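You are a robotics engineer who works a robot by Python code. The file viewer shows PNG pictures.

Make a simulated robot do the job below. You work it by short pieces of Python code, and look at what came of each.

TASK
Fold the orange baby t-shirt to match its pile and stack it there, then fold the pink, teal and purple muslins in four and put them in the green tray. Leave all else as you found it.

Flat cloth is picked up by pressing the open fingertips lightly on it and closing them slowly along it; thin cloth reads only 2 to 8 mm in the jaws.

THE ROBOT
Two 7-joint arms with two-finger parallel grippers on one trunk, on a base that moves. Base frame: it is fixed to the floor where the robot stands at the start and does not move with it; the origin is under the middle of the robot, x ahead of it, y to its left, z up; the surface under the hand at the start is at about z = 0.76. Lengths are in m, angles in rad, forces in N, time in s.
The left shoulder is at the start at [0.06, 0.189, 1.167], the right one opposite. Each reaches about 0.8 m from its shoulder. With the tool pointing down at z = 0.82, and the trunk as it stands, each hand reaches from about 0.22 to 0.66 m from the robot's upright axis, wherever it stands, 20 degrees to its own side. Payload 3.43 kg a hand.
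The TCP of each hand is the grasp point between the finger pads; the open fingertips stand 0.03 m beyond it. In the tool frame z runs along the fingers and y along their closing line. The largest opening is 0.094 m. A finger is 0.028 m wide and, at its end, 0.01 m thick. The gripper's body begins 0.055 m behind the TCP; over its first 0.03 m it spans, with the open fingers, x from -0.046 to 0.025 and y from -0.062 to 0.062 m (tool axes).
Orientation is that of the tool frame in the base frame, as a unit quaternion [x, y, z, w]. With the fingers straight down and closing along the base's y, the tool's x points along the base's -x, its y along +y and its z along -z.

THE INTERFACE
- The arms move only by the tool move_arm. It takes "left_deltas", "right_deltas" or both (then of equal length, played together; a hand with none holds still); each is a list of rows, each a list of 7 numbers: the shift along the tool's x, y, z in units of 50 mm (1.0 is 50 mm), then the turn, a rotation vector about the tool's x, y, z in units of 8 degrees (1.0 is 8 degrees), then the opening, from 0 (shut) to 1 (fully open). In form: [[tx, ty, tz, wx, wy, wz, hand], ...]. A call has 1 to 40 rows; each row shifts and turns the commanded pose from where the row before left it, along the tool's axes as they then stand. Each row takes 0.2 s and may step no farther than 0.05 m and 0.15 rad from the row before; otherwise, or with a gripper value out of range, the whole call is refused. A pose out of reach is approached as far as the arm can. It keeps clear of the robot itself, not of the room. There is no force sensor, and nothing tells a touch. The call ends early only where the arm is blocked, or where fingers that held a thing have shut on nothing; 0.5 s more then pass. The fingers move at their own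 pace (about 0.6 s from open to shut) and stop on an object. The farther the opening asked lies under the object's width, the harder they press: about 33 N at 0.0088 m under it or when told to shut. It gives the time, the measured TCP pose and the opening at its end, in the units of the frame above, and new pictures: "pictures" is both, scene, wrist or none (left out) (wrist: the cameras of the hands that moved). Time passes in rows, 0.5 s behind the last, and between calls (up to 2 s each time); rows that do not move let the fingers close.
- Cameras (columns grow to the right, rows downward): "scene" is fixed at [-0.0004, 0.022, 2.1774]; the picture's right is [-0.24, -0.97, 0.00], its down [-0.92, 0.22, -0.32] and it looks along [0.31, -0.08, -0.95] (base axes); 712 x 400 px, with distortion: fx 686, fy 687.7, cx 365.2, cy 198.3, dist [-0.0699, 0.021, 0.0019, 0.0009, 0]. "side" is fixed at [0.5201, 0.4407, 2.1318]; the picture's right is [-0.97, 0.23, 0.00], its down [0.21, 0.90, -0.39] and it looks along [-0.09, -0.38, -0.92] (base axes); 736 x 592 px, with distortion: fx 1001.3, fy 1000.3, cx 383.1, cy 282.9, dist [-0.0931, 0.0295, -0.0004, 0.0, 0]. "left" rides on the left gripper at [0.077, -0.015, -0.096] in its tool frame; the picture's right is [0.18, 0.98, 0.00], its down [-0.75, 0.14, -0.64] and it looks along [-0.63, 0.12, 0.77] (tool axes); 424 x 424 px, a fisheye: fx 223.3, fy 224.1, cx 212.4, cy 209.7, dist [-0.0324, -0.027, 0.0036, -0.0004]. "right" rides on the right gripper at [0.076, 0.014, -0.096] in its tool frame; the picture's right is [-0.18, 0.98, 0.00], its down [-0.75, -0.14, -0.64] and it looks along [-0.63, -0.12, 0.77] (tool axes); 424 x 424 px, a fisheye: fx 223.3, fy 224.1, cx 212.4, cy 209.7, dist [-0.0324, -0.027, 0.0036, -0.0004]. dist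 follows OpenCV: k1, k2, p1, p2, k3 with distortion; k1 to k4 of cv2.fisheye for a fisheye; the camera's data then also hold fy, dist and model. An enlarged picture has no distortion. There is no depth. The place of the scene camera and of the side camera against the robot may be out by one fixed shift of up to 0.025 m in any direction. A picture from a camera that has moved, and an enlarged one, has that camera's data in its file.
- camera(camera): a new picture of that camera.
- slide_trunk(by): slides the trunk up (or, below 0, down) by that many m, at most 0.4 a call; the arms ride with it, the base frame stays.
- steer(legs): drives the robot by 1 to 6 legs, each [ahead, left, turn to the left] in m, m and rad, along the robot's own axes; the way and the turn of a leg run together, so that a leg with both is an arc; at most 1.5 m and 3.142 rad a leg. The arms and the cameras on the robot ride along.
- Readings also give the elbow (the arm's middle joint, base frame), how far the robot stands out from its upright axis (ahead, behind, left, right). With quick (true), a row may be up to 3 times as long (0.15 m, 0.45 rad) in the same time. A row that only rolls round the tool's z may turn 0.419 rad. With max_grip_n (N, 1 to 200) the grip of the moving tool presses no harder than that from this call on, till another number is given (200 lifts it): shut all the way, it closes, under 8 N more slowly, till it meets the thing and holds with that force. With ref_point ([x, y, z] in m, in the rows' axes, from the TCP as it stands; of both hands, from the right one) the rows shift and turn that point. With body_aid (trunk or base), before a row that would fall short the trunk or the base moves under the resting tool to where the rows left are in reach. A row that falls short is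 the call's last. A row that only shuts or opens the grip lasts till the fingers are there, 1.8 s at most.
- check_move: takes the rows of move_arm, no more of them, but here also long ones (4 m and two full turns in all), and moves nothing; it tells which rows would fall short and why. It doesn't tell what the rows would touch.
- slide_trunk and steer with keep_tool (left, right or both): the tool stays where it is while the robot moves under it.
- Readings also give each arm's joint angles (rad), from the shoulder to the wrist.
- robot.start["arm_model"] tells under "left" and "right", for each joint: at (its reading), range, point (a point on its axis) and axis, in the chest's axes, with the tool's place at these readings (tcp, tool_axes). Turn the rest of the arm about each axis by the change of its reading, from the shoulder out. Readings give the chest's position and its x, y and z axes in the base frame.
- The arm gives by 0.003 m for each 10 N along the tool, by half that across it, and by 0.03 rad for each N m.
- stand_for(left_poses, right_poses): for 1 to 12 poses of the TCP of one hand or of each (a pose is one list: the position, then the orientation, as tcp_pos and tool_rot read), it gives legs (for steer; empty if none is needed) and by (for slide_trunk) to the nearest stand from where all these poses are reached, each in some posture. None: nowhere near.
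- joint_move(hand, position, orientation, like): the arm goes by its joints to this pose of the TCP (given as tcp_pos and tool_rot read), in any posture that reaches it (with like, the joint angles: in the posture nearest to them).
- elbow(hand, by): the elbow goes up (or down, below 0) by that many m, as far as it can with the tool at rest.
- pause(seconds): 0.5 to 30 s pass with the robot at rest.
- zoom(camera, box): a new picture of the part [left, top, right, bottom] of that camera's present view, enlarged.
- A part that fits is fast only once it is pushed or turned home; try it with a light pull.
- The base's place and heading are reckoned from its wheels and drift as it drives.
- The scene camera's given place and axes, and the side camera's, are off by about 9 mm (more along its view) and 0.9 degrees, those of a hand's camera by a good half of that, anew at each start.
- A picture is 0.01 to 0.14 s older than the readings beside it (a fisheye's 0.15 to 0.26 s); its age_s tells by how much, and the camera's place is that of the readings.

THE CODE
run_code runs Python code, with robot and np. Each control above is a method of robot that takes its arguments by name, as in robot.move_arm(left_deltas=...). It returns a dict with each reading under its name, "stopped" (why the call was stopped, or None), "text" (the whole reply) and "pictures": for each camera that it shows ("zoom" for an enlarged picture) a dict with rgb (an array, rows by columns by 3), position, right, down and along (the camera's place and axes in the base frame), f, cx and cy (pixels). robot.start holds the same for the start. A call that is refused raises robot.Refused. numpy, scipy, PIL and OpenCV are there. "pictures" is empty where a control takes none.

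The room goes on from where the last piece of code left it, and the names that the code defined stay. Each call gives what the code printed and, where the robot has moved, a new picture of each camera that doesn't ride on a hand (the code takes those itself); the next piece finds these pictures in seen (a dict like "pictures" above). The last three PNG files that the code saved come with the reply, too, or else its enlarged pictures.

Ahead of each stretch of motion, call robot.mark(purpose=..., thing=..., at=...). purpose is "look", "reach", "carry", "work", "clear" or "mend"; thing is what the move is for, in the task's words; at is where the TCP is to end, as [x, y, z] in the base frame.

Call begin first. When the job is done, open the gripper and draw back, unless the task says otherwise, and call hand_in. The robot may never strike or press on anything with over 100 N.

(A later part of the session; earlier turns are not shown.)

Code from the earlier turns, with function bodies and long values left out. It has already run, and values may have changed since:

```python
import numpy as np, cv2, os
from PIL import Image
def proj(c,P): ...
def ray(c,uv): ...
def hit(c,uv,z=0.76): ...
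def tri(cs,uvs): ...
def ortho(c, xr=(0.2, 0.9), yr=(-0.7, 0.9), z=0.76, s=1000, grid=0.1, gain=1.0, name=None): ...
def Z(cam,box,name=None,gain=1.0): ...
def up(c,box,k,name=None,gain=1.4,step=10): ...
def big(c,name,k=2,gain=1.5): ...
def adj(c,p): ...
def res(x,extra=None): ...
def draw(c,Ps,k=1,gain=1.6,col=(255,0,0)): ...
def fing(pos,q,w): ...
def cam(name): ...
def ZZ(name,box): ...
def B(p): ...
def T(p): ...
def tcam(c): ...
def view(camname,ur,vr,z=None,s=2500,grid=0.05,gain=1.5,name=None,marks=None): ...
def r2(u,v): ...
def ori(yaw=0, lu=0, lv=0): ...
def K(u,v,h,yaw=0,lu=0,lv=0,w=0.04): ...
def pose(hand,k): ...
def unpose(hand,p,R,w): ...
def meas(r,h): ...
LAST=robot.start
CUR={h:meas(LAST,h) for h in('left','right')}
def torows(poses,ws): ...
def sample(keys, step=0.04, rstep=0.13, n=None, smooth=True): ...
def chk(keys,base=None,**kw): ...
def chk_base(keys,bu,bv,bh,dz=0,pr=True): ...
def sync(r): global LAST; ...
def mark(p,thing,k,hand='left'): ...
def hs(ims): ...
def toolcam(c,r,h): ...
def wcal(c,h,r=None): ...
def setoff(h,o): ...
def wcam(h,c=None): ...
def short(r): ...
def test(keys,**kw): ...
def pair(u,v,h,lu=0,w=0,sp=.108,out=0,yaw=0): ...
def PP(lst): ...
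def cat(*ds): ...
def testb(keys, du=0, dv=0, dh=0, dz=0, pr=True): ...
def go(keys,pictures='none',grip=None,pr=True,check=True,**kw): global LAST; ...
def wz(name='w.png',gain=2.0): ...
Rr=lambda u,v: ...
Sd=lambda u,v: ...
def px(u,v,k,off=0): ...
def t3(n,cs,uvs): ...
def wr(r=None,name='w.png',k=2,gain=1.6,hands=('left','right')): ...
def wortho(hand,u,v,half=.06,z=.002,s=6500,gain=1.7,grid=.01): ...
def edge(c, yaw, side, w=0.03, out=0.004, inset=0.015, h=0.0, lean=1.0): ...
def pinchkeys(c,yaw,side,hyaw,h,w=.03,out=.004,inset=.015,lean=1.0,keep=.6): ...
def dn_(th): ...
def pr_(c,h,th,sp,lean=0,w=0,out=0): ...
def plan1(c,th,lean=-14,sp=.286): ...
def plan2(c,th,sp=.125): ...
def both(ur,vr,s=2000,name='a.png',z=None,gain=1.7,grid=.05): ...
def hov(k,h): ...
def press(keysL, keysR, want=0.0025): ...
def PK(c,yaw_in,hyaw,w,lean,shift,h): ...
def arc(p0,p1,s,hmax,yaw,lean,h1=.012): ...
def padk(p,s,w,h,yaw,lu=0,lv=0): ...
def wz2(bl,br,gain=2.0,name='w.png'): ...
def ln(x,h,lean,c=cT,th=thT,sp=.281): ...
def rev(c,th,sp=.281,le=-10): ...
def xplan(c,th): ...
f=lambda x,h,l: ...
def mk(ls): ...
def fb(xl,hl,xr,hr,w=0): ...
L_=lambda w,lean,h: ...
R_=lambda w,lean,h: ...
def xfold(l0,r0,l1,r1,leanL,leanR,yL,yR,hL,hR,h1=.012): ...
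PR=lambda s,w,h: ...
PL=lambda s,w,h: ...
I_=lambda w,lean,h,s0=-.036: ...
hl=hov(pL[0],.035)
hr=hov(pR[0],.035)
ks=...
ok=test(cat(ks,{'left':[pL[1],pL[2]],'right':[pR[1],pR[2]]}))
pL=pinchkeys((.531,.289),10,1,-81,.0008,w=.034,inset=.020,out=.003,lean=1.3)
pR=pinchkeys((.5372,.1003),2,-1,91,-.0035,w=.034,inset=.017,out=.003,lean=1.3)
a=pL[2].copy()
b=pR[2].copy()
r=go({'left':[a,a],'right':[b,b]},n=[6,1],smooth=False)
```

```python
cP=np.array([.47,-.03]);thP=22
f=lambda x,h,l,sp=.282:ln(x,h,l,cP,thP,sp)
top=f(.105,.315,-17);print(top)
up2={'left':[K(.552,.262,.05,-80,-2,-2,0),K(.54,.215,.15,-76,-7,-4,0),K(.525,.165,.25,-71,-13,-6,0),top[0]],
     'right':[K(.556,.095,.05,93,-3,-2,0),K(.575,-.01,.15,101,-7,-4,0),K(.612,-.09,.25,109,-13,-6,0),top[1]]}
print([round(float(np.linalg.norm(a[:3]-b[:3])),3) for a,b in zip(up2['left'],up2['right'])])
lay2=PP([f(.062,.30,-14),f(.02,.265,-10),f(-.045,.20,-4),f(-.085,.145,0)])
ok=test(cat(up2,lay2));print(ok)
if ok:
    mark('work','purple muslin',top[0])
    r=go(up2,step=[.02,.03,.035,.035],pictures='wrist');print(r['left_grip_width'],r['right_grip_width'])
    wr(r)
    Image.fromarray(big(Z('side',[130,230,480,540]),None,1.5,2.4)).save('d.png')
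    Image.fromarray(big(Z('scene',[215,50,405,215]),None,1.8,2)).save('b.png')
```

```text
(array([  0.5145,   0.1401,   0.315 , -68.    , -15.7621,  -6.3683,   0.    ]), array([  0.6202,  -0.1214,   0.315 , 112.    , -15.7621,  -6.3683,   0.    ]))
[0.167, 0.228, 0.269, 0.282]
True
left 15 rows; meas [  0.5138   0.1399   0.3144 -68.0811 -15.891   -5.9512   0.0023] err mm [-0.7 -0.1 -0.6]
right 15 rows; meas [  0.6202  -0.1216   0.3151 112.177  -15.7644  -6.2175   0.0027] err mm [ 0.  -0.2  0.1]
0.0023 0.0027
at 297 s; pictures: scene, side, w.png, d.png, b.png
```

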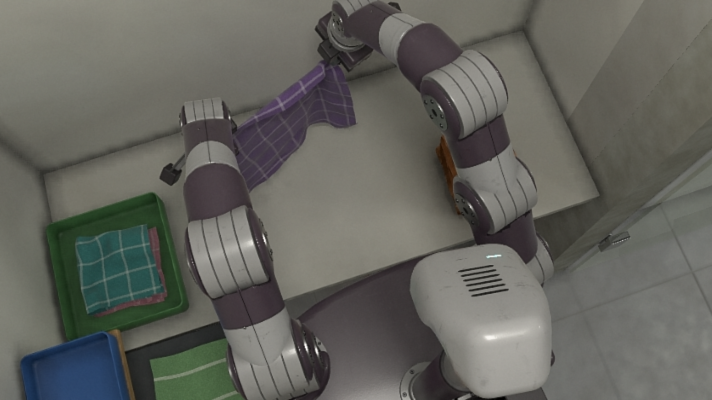

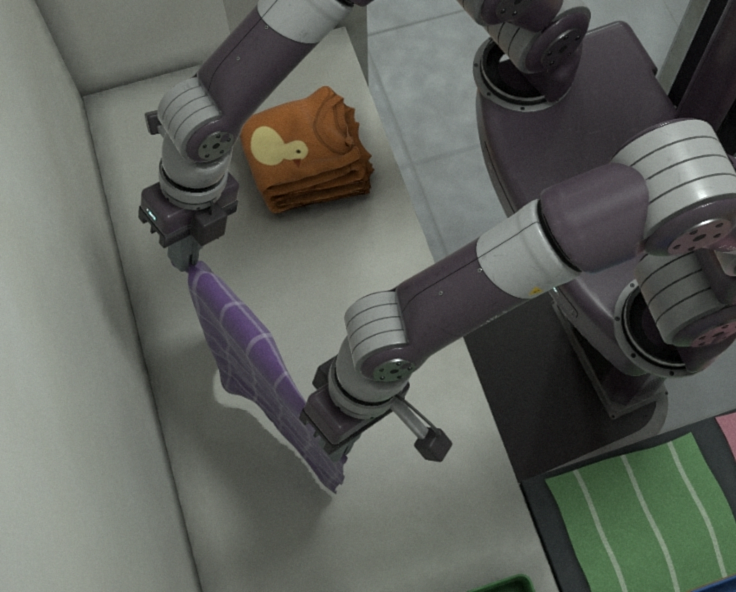

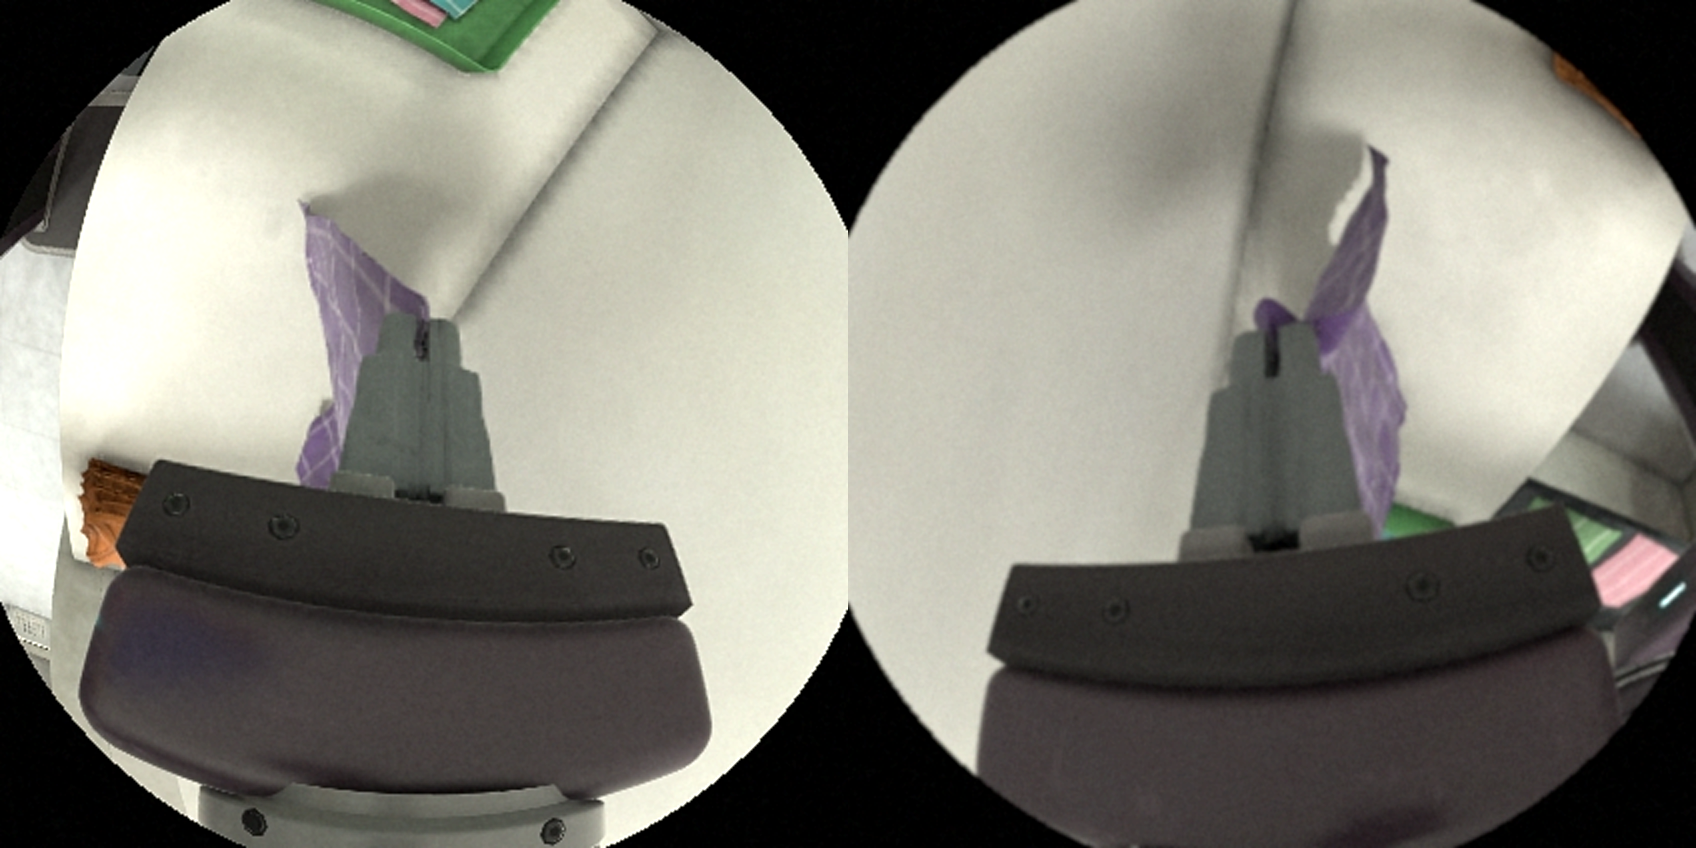

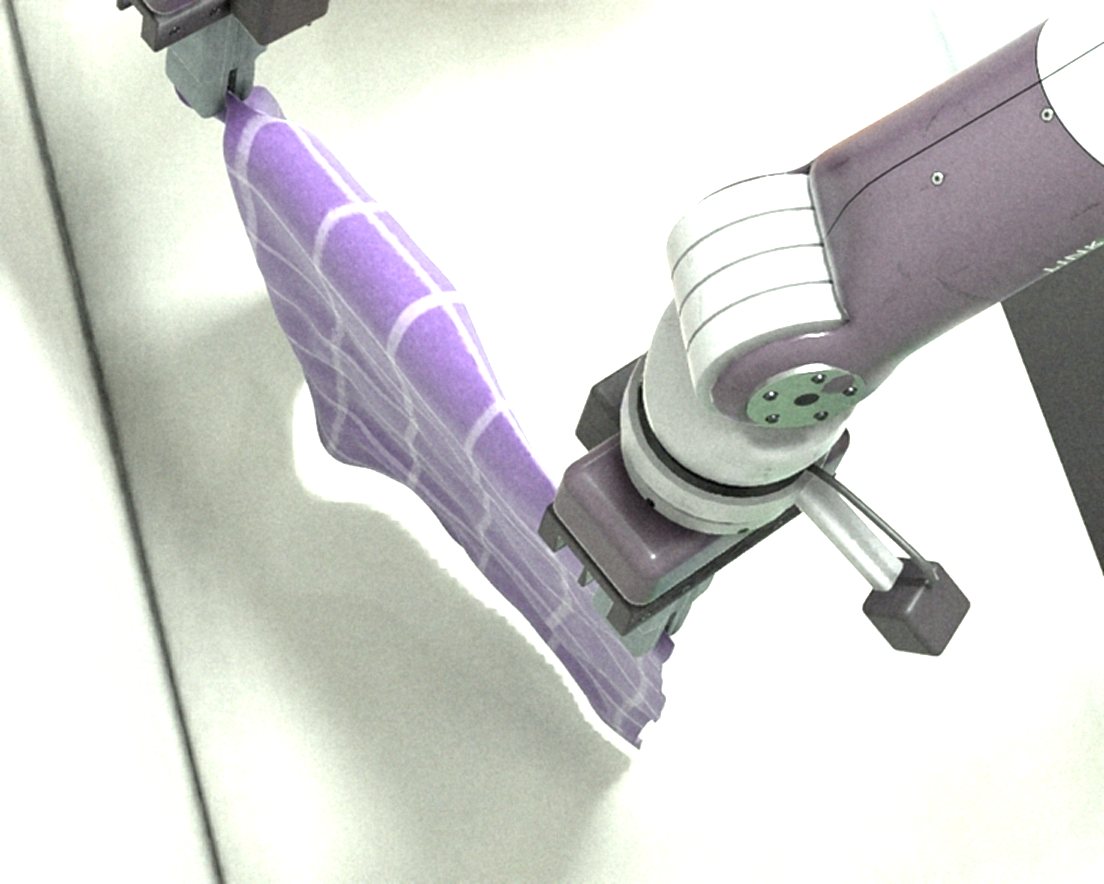

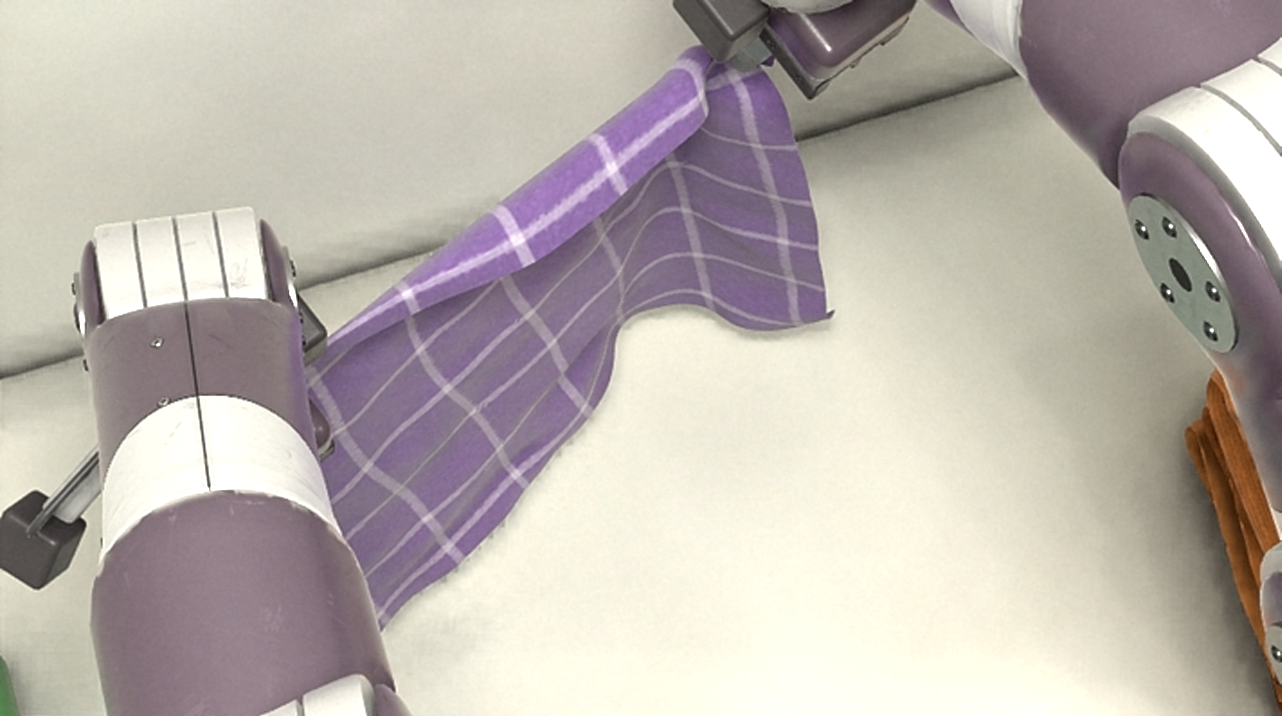

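```python
zl,zr=wz2([130,80,260,210],[170,60,300,190],gain=2.3)
zs=ZZ('side',[160,235,250,307]);zc=ZZ('scene',[305,50,375,110])
Image.fromarray(hs([big(zs,None,1.1,2.8),big(zc,None,1.45,2.4)])).save('d.png')
zc2=ZZ('scene',[215,50,405,215]);zs2=ZZ('side',[130,230,480,540])
t3('right bottom',[zc2,zr],[(833/1.8,312/1.8),((261-170)*3.26,(72.5-60)*3.26)])
t3('left bottom',[zs2,zl],[(640/1.5,748/1.5),((151.5-130)*3.26,(101-80)*3.26)])
```

```text
right bottom [ 0.6317 -0.1669 -0.0223] [0.0076 0.0076]
left bottom [ 0.5232  0.0692 -0.2641] [0.0013 0.0013]
at 298 s; pictures: w.png, d.png
```

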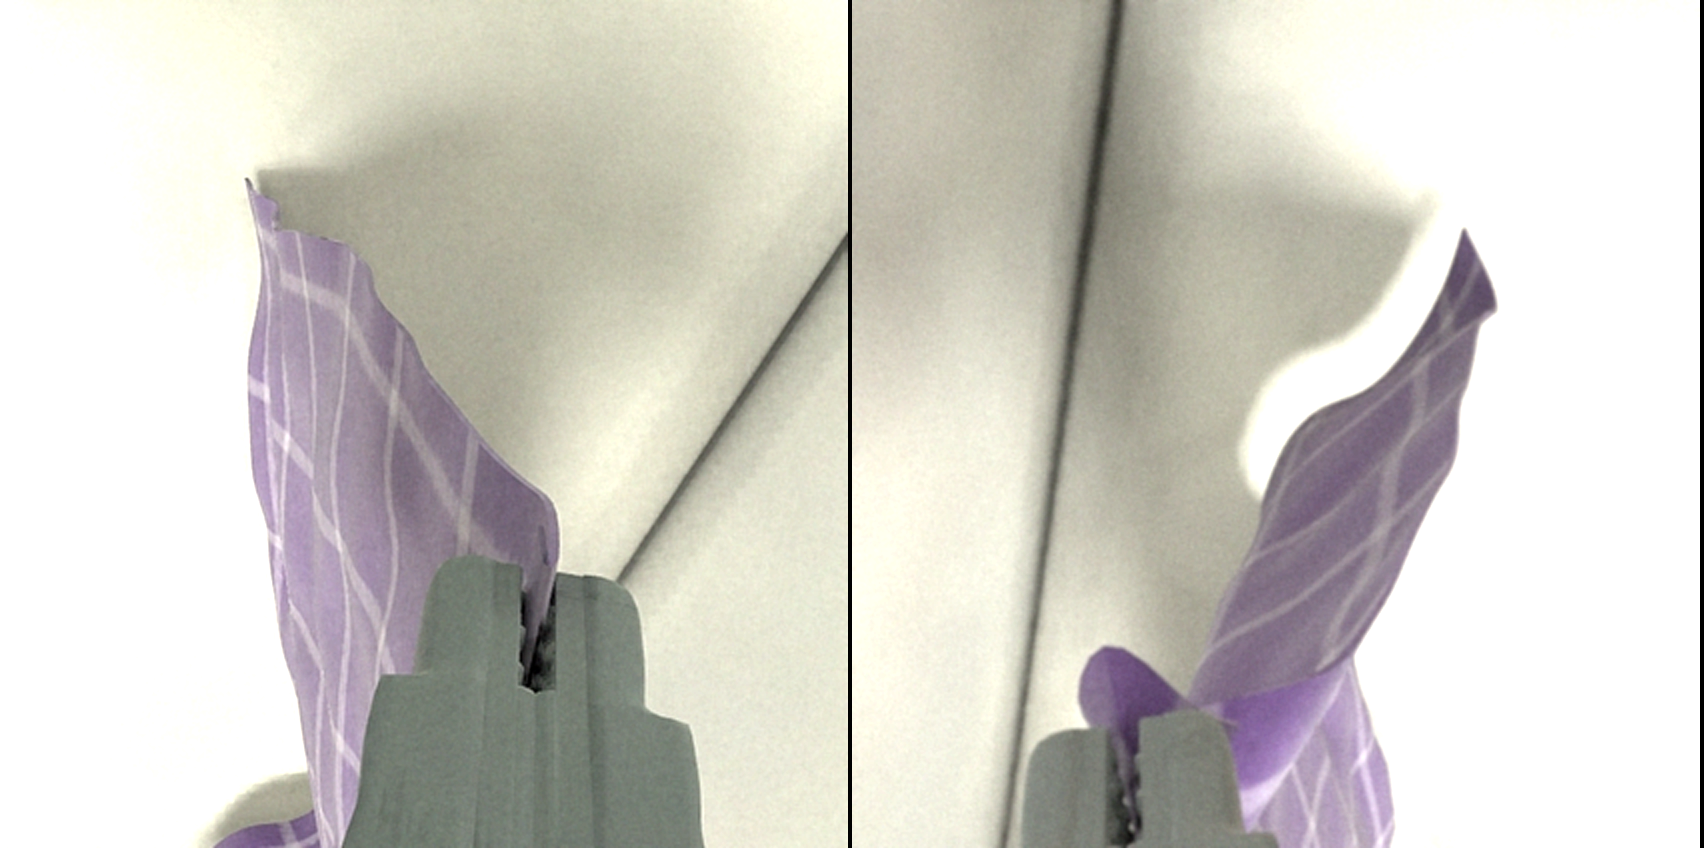

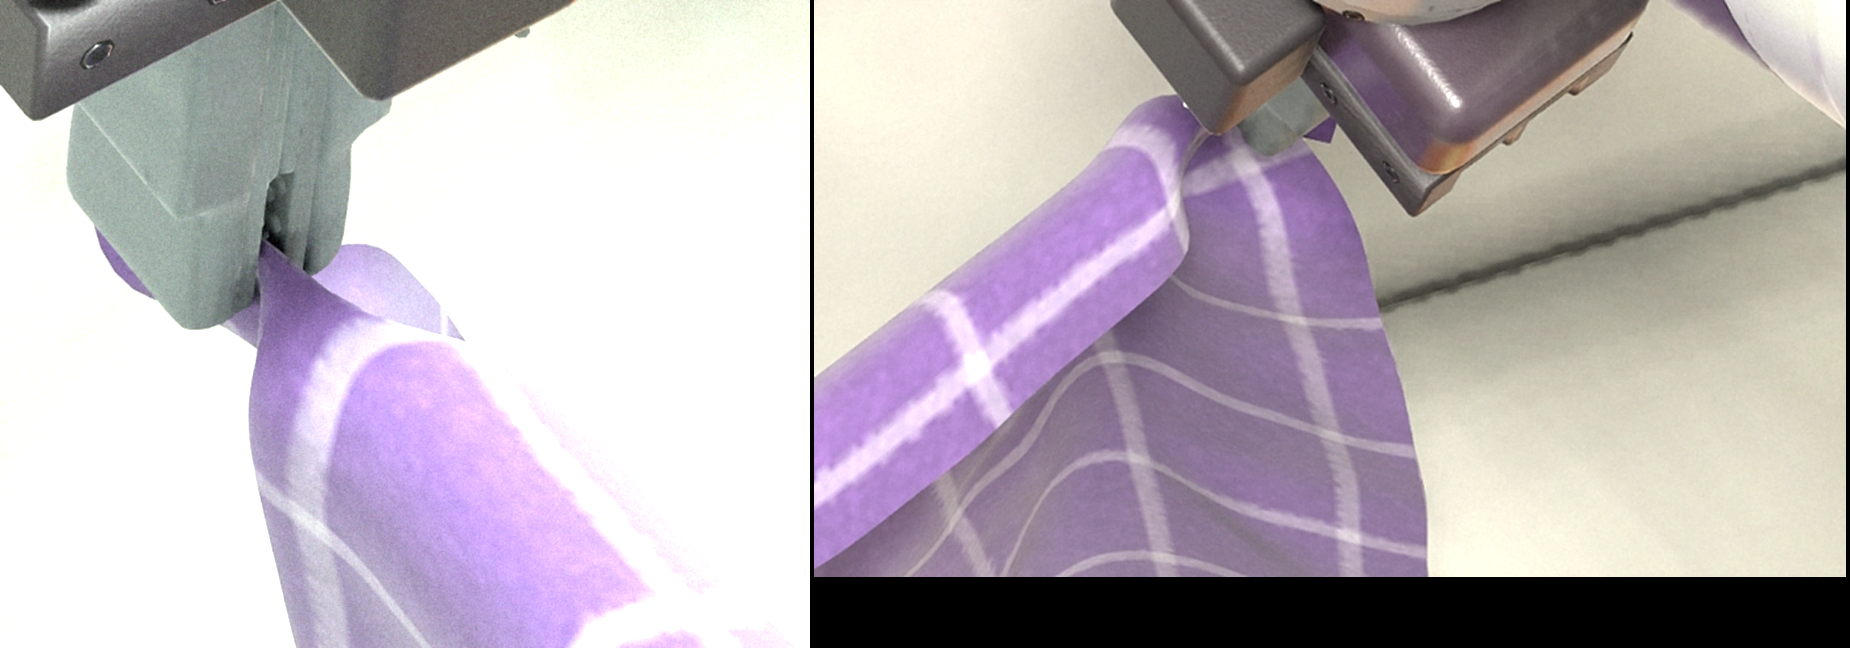

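```python
cP=np.array([.472,-.03]);thP=18
def fP(x,h,l,tilt=25,dh=.025,sp=.280,dx=0):
    d,n=dn_(thP);c=cP+x*d
    return K(*(c+n*sp/2),h,thP-90,*(l*d),0),K(*(c-n*sp/2+dx*d),h-dh,thP+90,*(l*d+tilt*n),0)
for tilt in(25,18,10):
    go1=PP([fP(.04,.335,-11,tilt*.3,.008),fP(-.05,.34,-3,tilt*.75,.018),fP(-.112,.328,0,tilt)])
    lay3=PP([fP(-.108,.312,0,tilt),fP(-.068,.295,0,tilt),fP(-.03,.26,0,tilt),fP(.035,.195,0,tilt*.9),fP(.085,.135,0,tilt*.7)])
    ok=test(cat(go1,lay3),step=.03);print(tilt,ok)
    if ok: break
if ok:
    mark('work','purple muslin',go1['left'][-1])
    r=go(go1,step=.03,pictures='wrist');print(r['left_grip_width'],r['right_grip_width'],LAST['left_joint angles'],LAST['right_joint angles'])
    wr(r)
    Image.fromarray(big(Z('side',[240,200,560,500]),None,1.5,2.4)).save('d.png')
```

```text
25 True
left 9 rows; meas [  0.3215   0.0707   0.3271 -72.0401  -0.0895   0.0715   0.0023] err mm [-0.7  2.1 -0.9]
right 9 rows; meas [  0.4085  -0.1972   0.3023 108.0386  -8.0976  23.7503   0.0023] err mm [-0.2  0.5 -0.7]
0.0023 0.0023 [-0.3, -0.318, 0.335, 2.262, 0.0, 0.859, -1.045] [-0.506, 0.082, 0.166, 2.236, -0.567, 0.866, -0.871]
at 303 s; pictures: scene, side, w.png, d.png
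```

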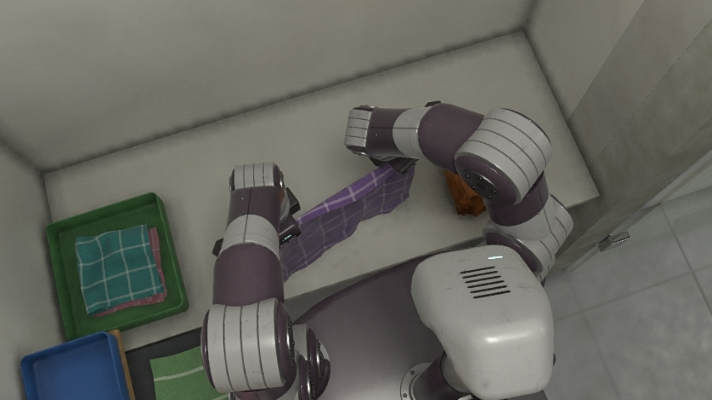

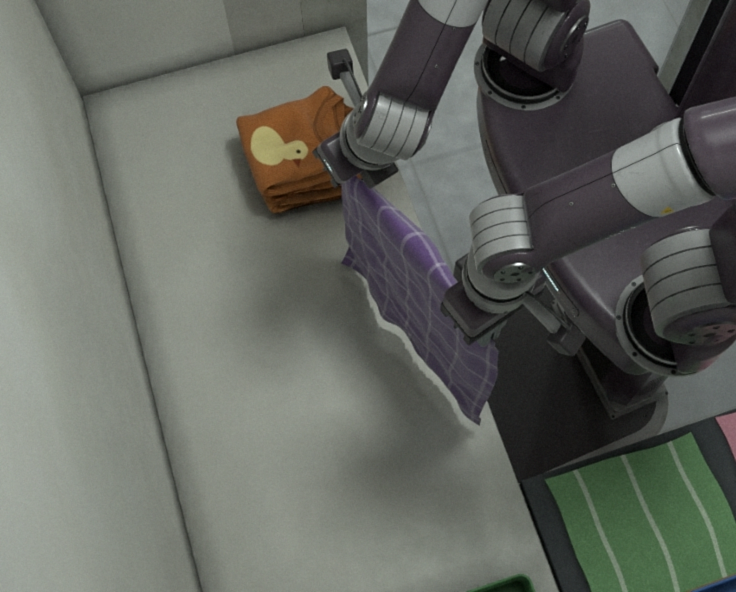

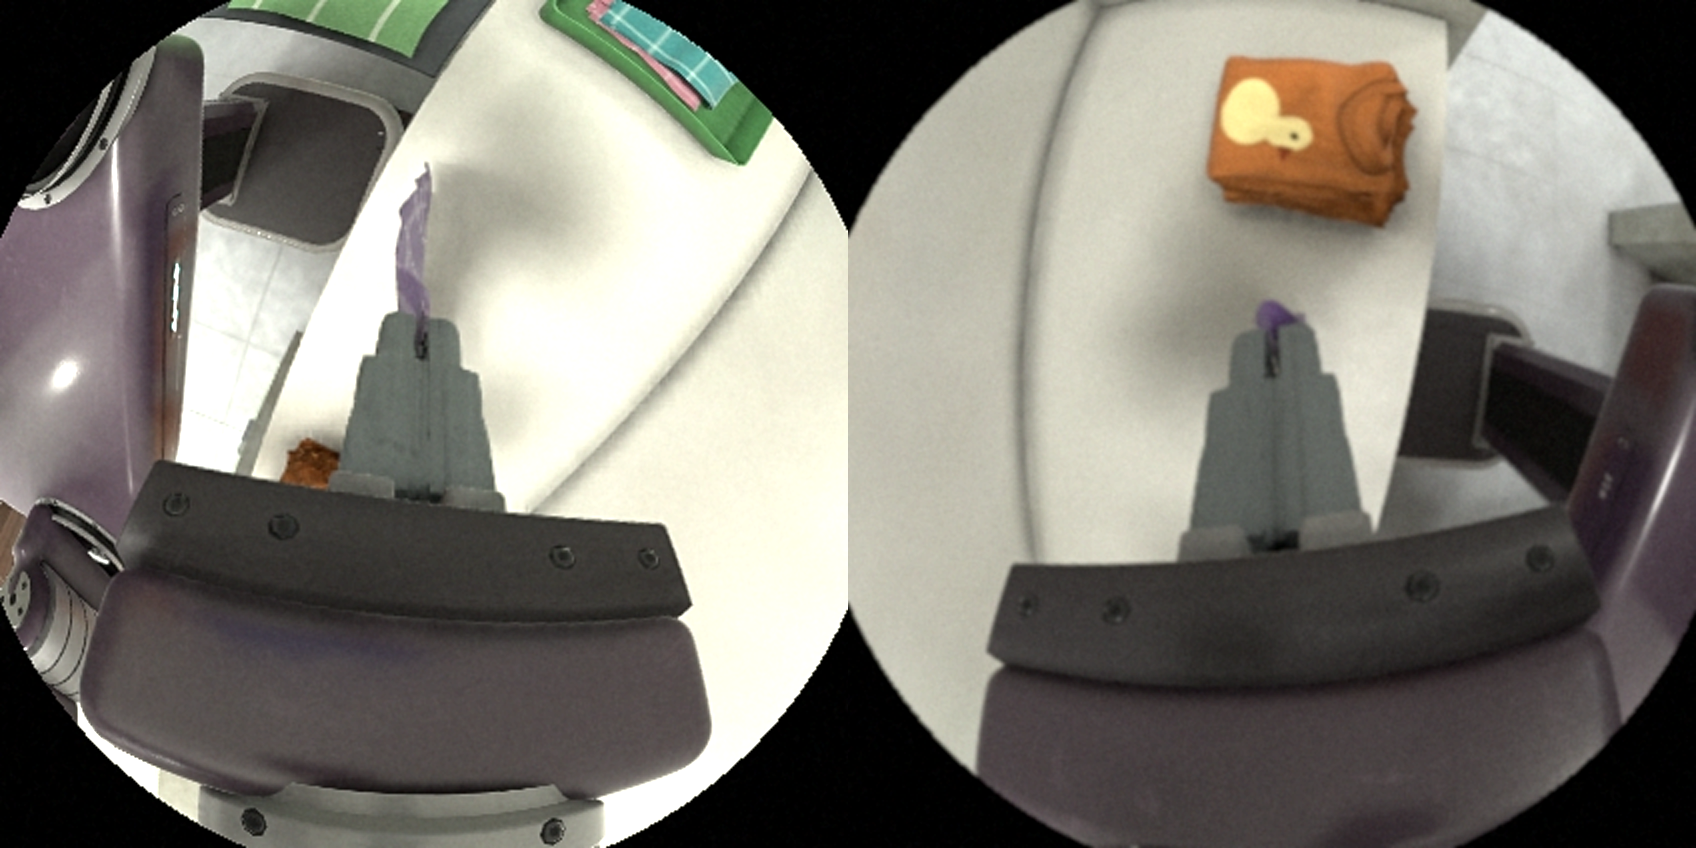

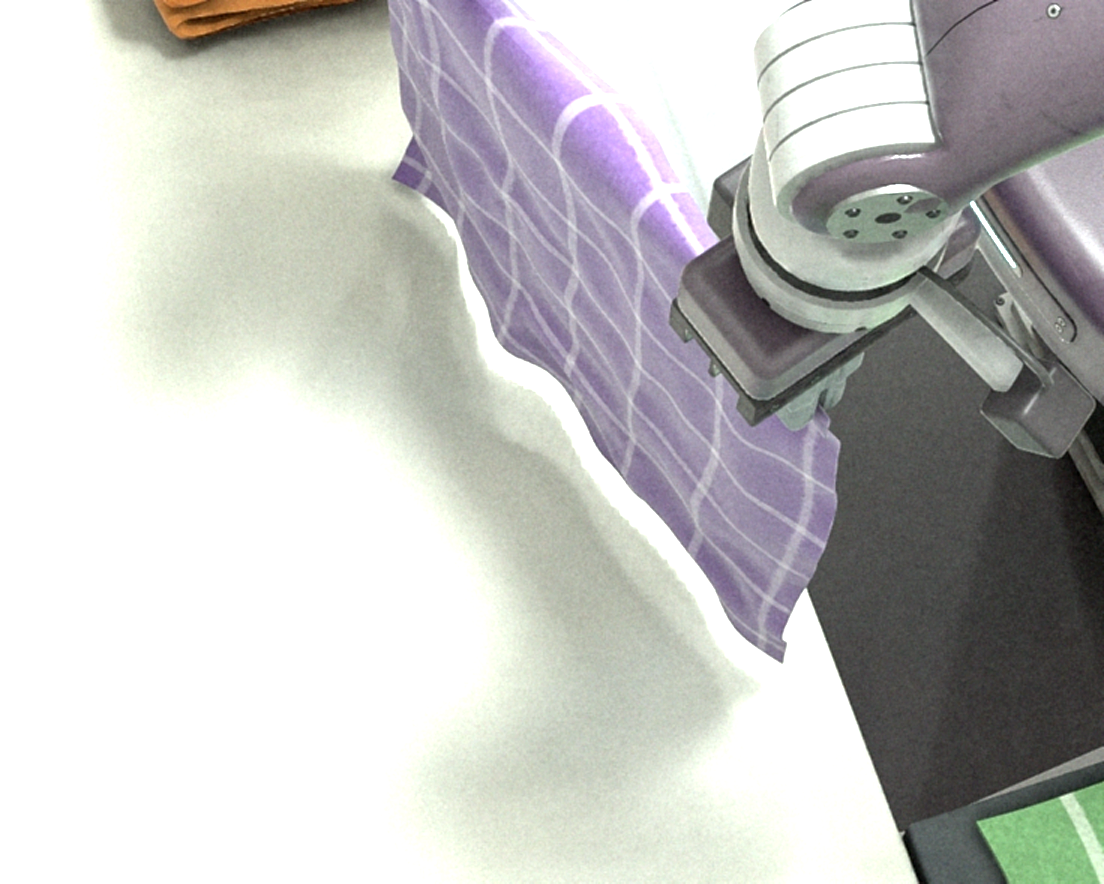

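```python
import inspect
print(CUR)
r=robot.camera(camera='side'); r2=robot.camera(camera='scene')
from PIL import Image
Image.fromarray(r['pictures']['side']['rgb']).save('a_side.png')
Image.fromarray(r2['pictures']['scene']['rgb']).save('a_scene.png')
```

```text
{'left': array([  0.3222,   0.0685,   0.328 , -72.    ,   0.    ,   0.    ,   0.    ]), 'right': array([  0.4087,  -0.1978,   0.303 , 108.    ,  -7.7254,  23.7764,   0.    ])}
at 303 s; pictures: a_side.png, a_scene.png
```

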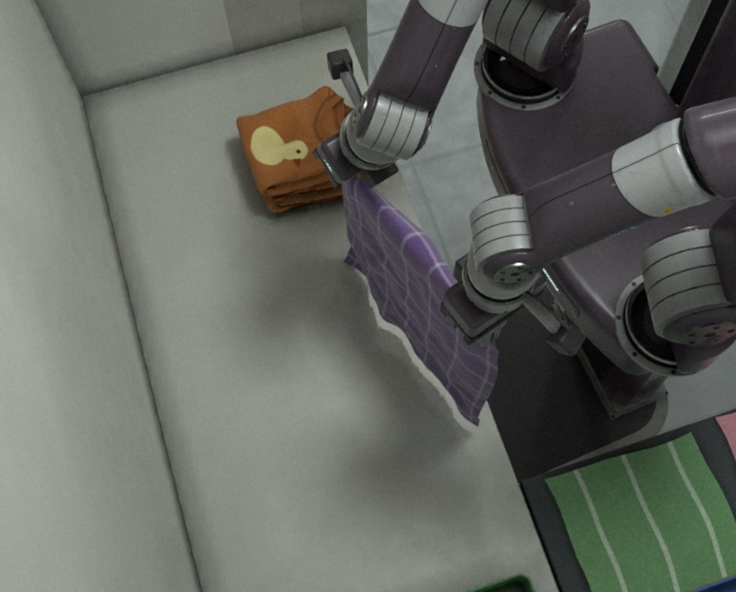

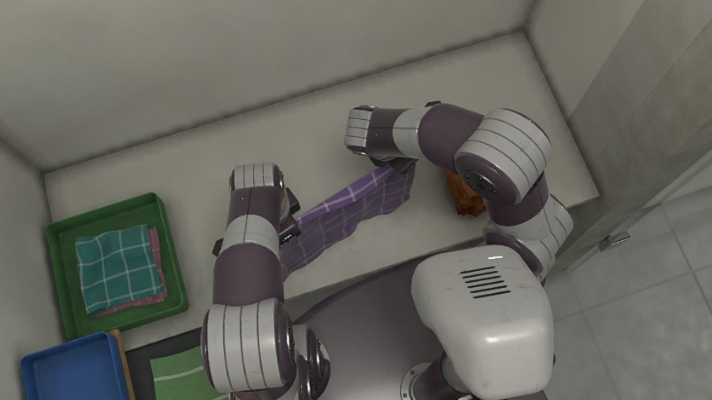

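```python
a=Z('side',[300,150,560,450])
Image.fromarray(big(a,None,1.3,1.7)).save('a.png')
wr(None,'w.png')
print(test(lay3))
for k in lay3['left']: print(k)
for k in lay3['right']: print(k)
```

```text
True
[  0.326    0.0698   0.312  -72.       0.       0.       0.    ]
[  0.3641   0.0821   0.295  -72.       0.       0.       0.    ]
[  0.4002   0.0939   0.26   -72.       0.       0.       0.    ]
[  0.462   0.114   0.195 -72.      0.      0.      0.   ]
[  0.5096   0.1294   0.135  -72.       0.       0.       0.    ]
[  0.4125  -0.1965   0.287  108.      -7.7254  23.7764   0.    ]
[  0.4506  -0.1842   0.27   108.      -7.7254  23.7764   0.    ]
[  0.4867  -0.1724   0.235  108.      -7.7254  23.7764   0.    ]
[  0.5485  -0.1523   0.17   108.      -6.9529  21.3988   0.    ]
[  0.5961  -0.1369   0.11   108.      -5.4078  16.6435   0.    ]
at 303 s; pictures: scene, side, a.png, w.png
```

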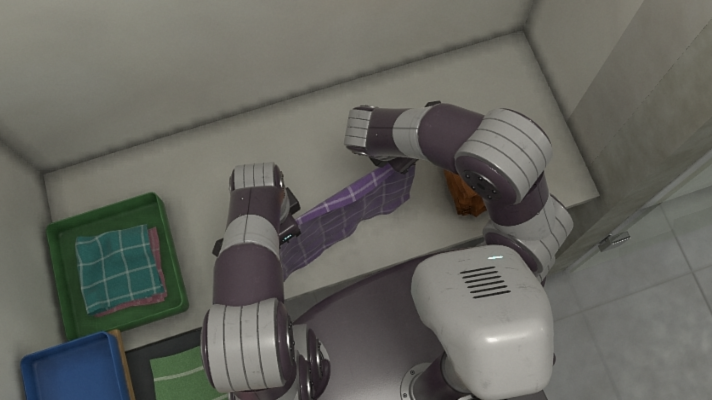

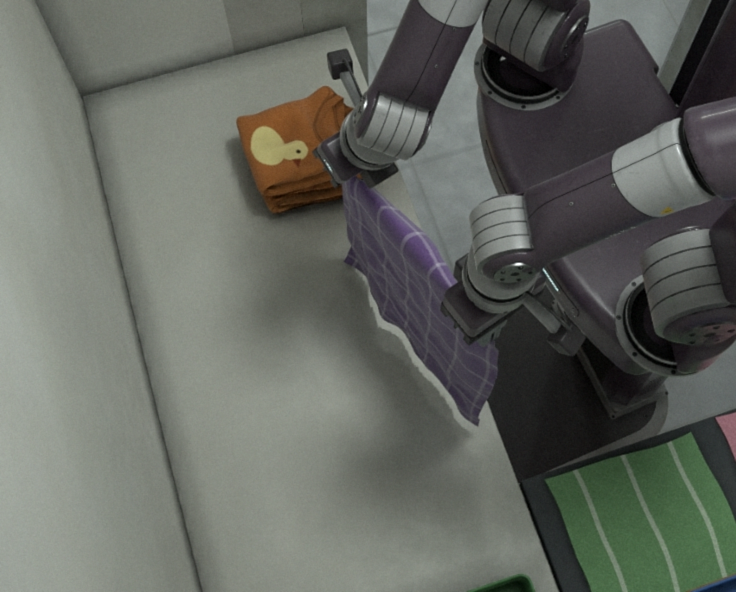

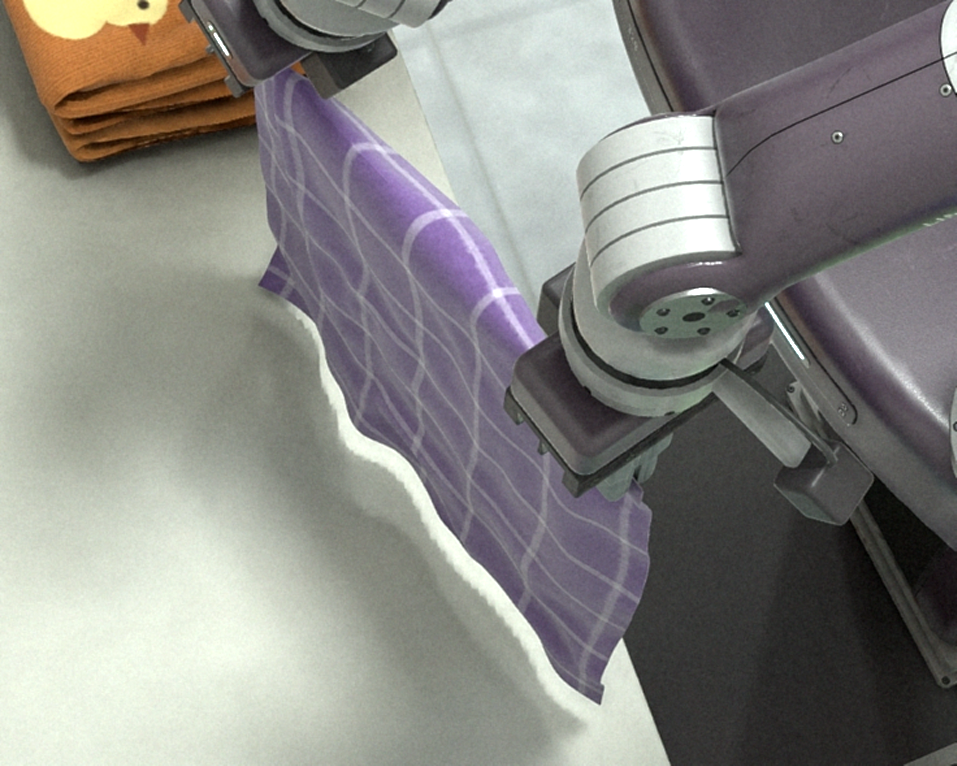

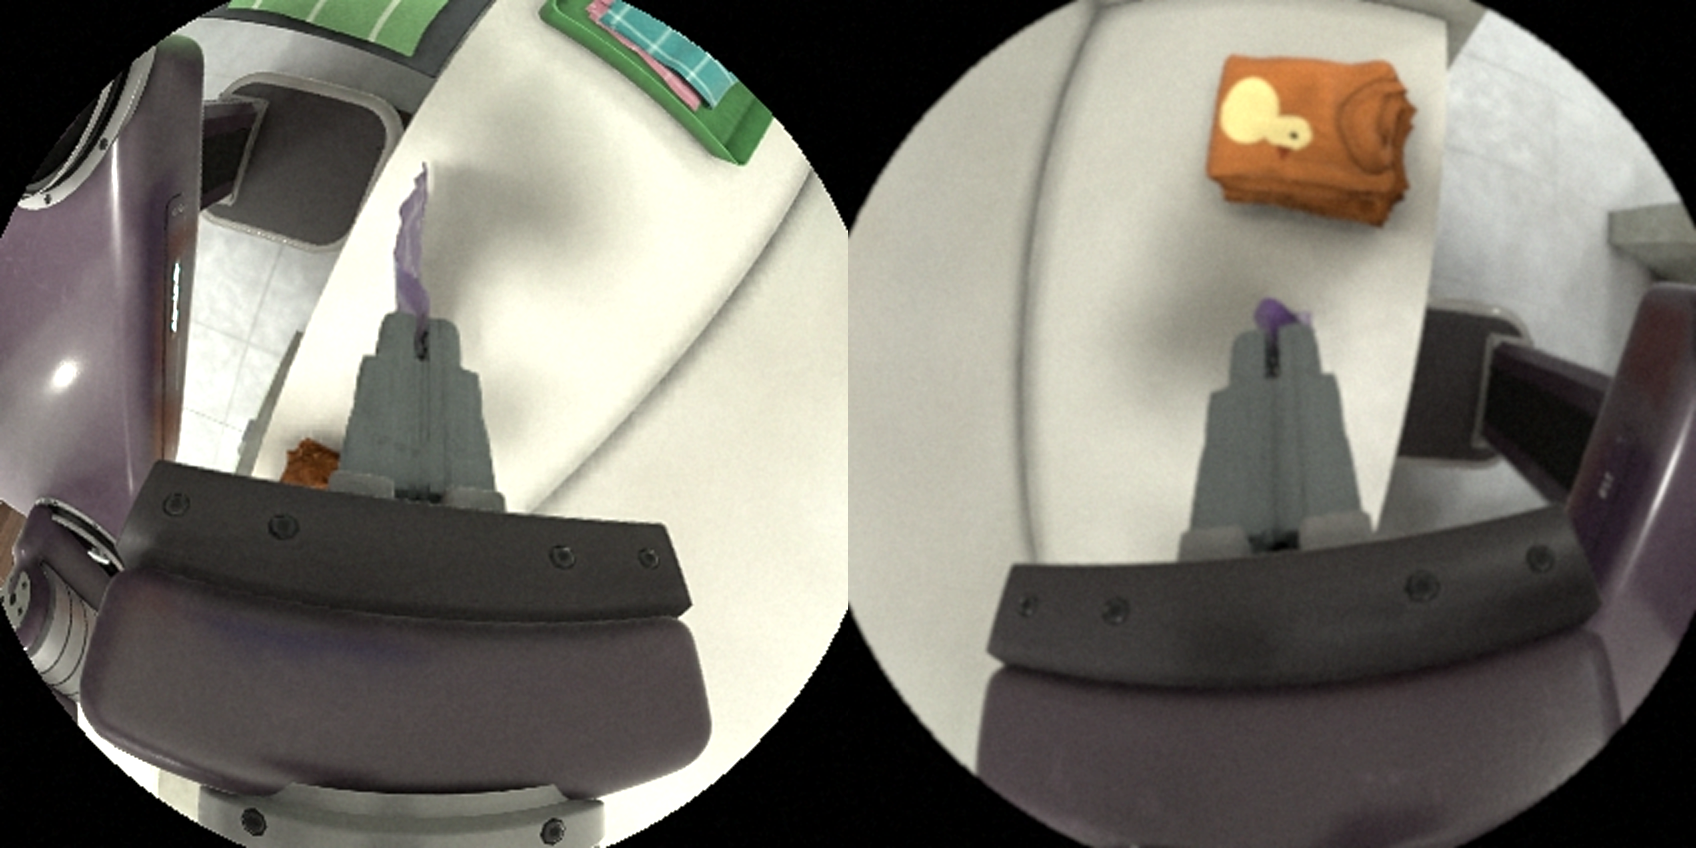

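```python
mark('work','purple muslin',lay3['left'][-1],'left')
go({h:v[:2] for h,v in lay3.items()},step=.02)
a=Z('side',[280,150,540,450])
Image.fromarray(big(a,None,1.3,1.7)).save('a.png')
b=Z('scene',[250,130,450,300])
Image.fromarray(big(b,None,1.3,1.7)).save('b.png')
```

```text
left 4 rows; meas [  0.3651   0.0843   0.2933 -72.0401  -0.0895   0.0715   0.0023] err mm [ 1.1  2.1 -1.7]
right 4 rows; meas [  0.4513  -0.1839   0.269  107.8759  -7.8312  23.8758   0.0023] err mm [ 0.7  0.2 -1. ]
at 306 s; pictures: scene, side, a.png, b.png
```

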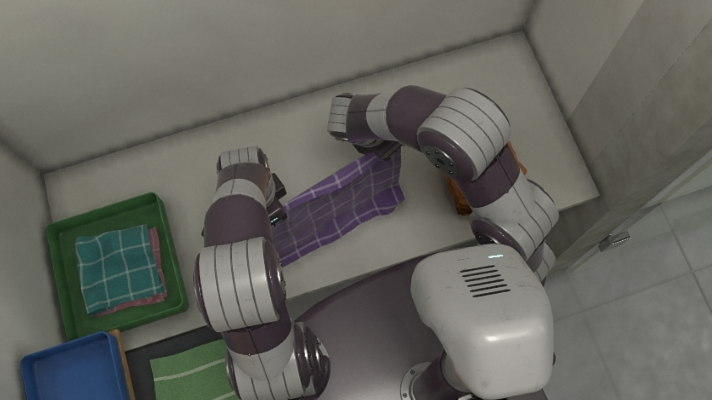

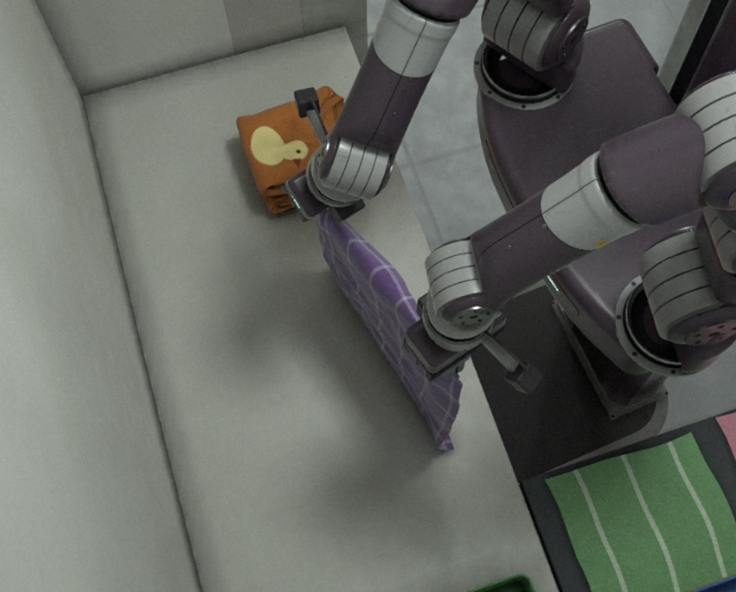

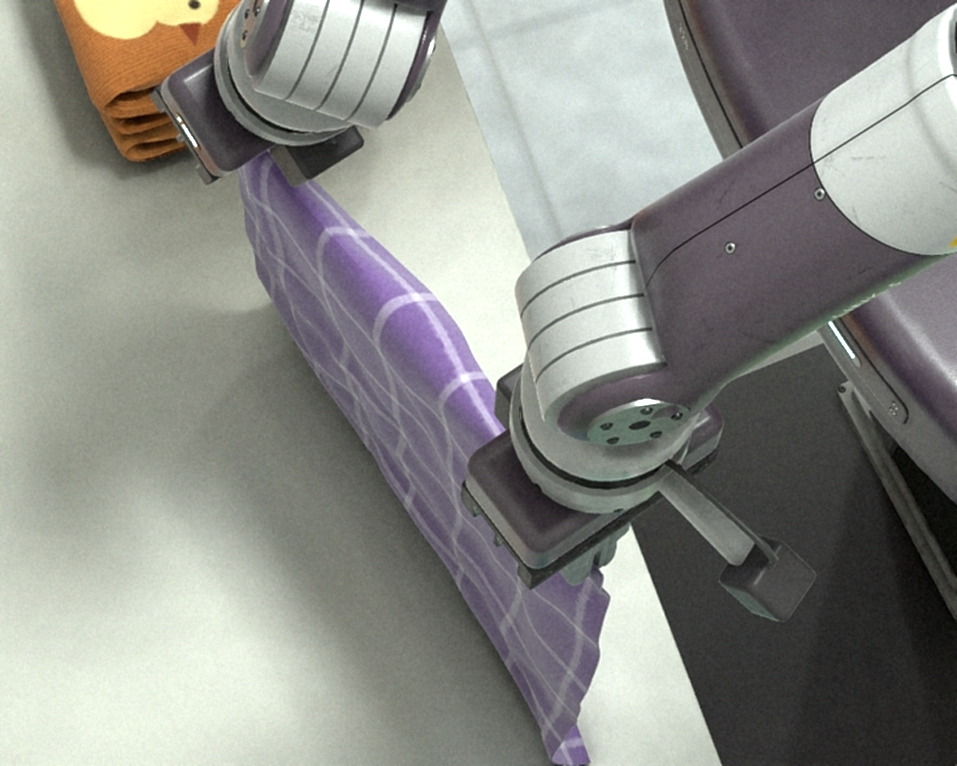

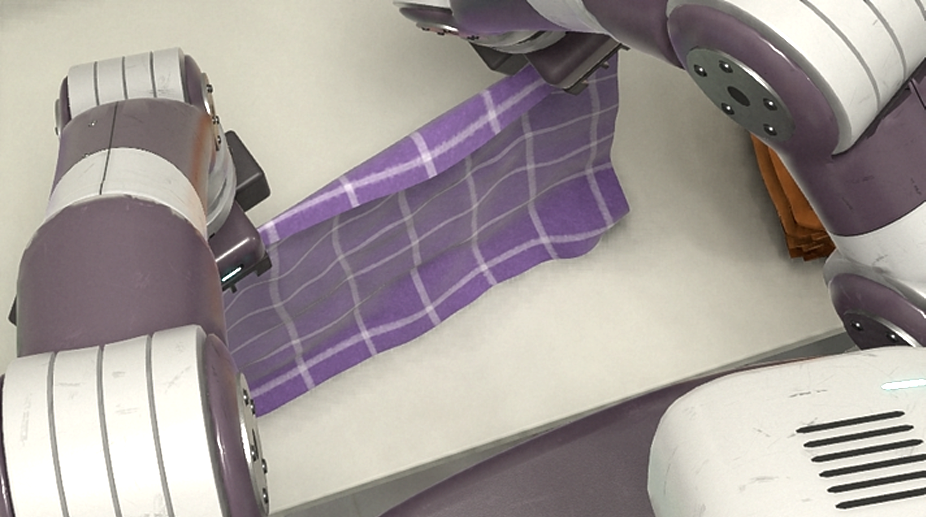

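```python
b=Z('scene',[360,175,420,225])
Image.fromarray(big(b,None,1.6,1.9)).save('b.png')
im,c=view('scene',(.32,.52),(-.26,.14),s=3000,gain=1.9,name='a.png')
wr(None,'w.png')
```

```text
at 306 s; pictures: b.png, a.png, w.png
```

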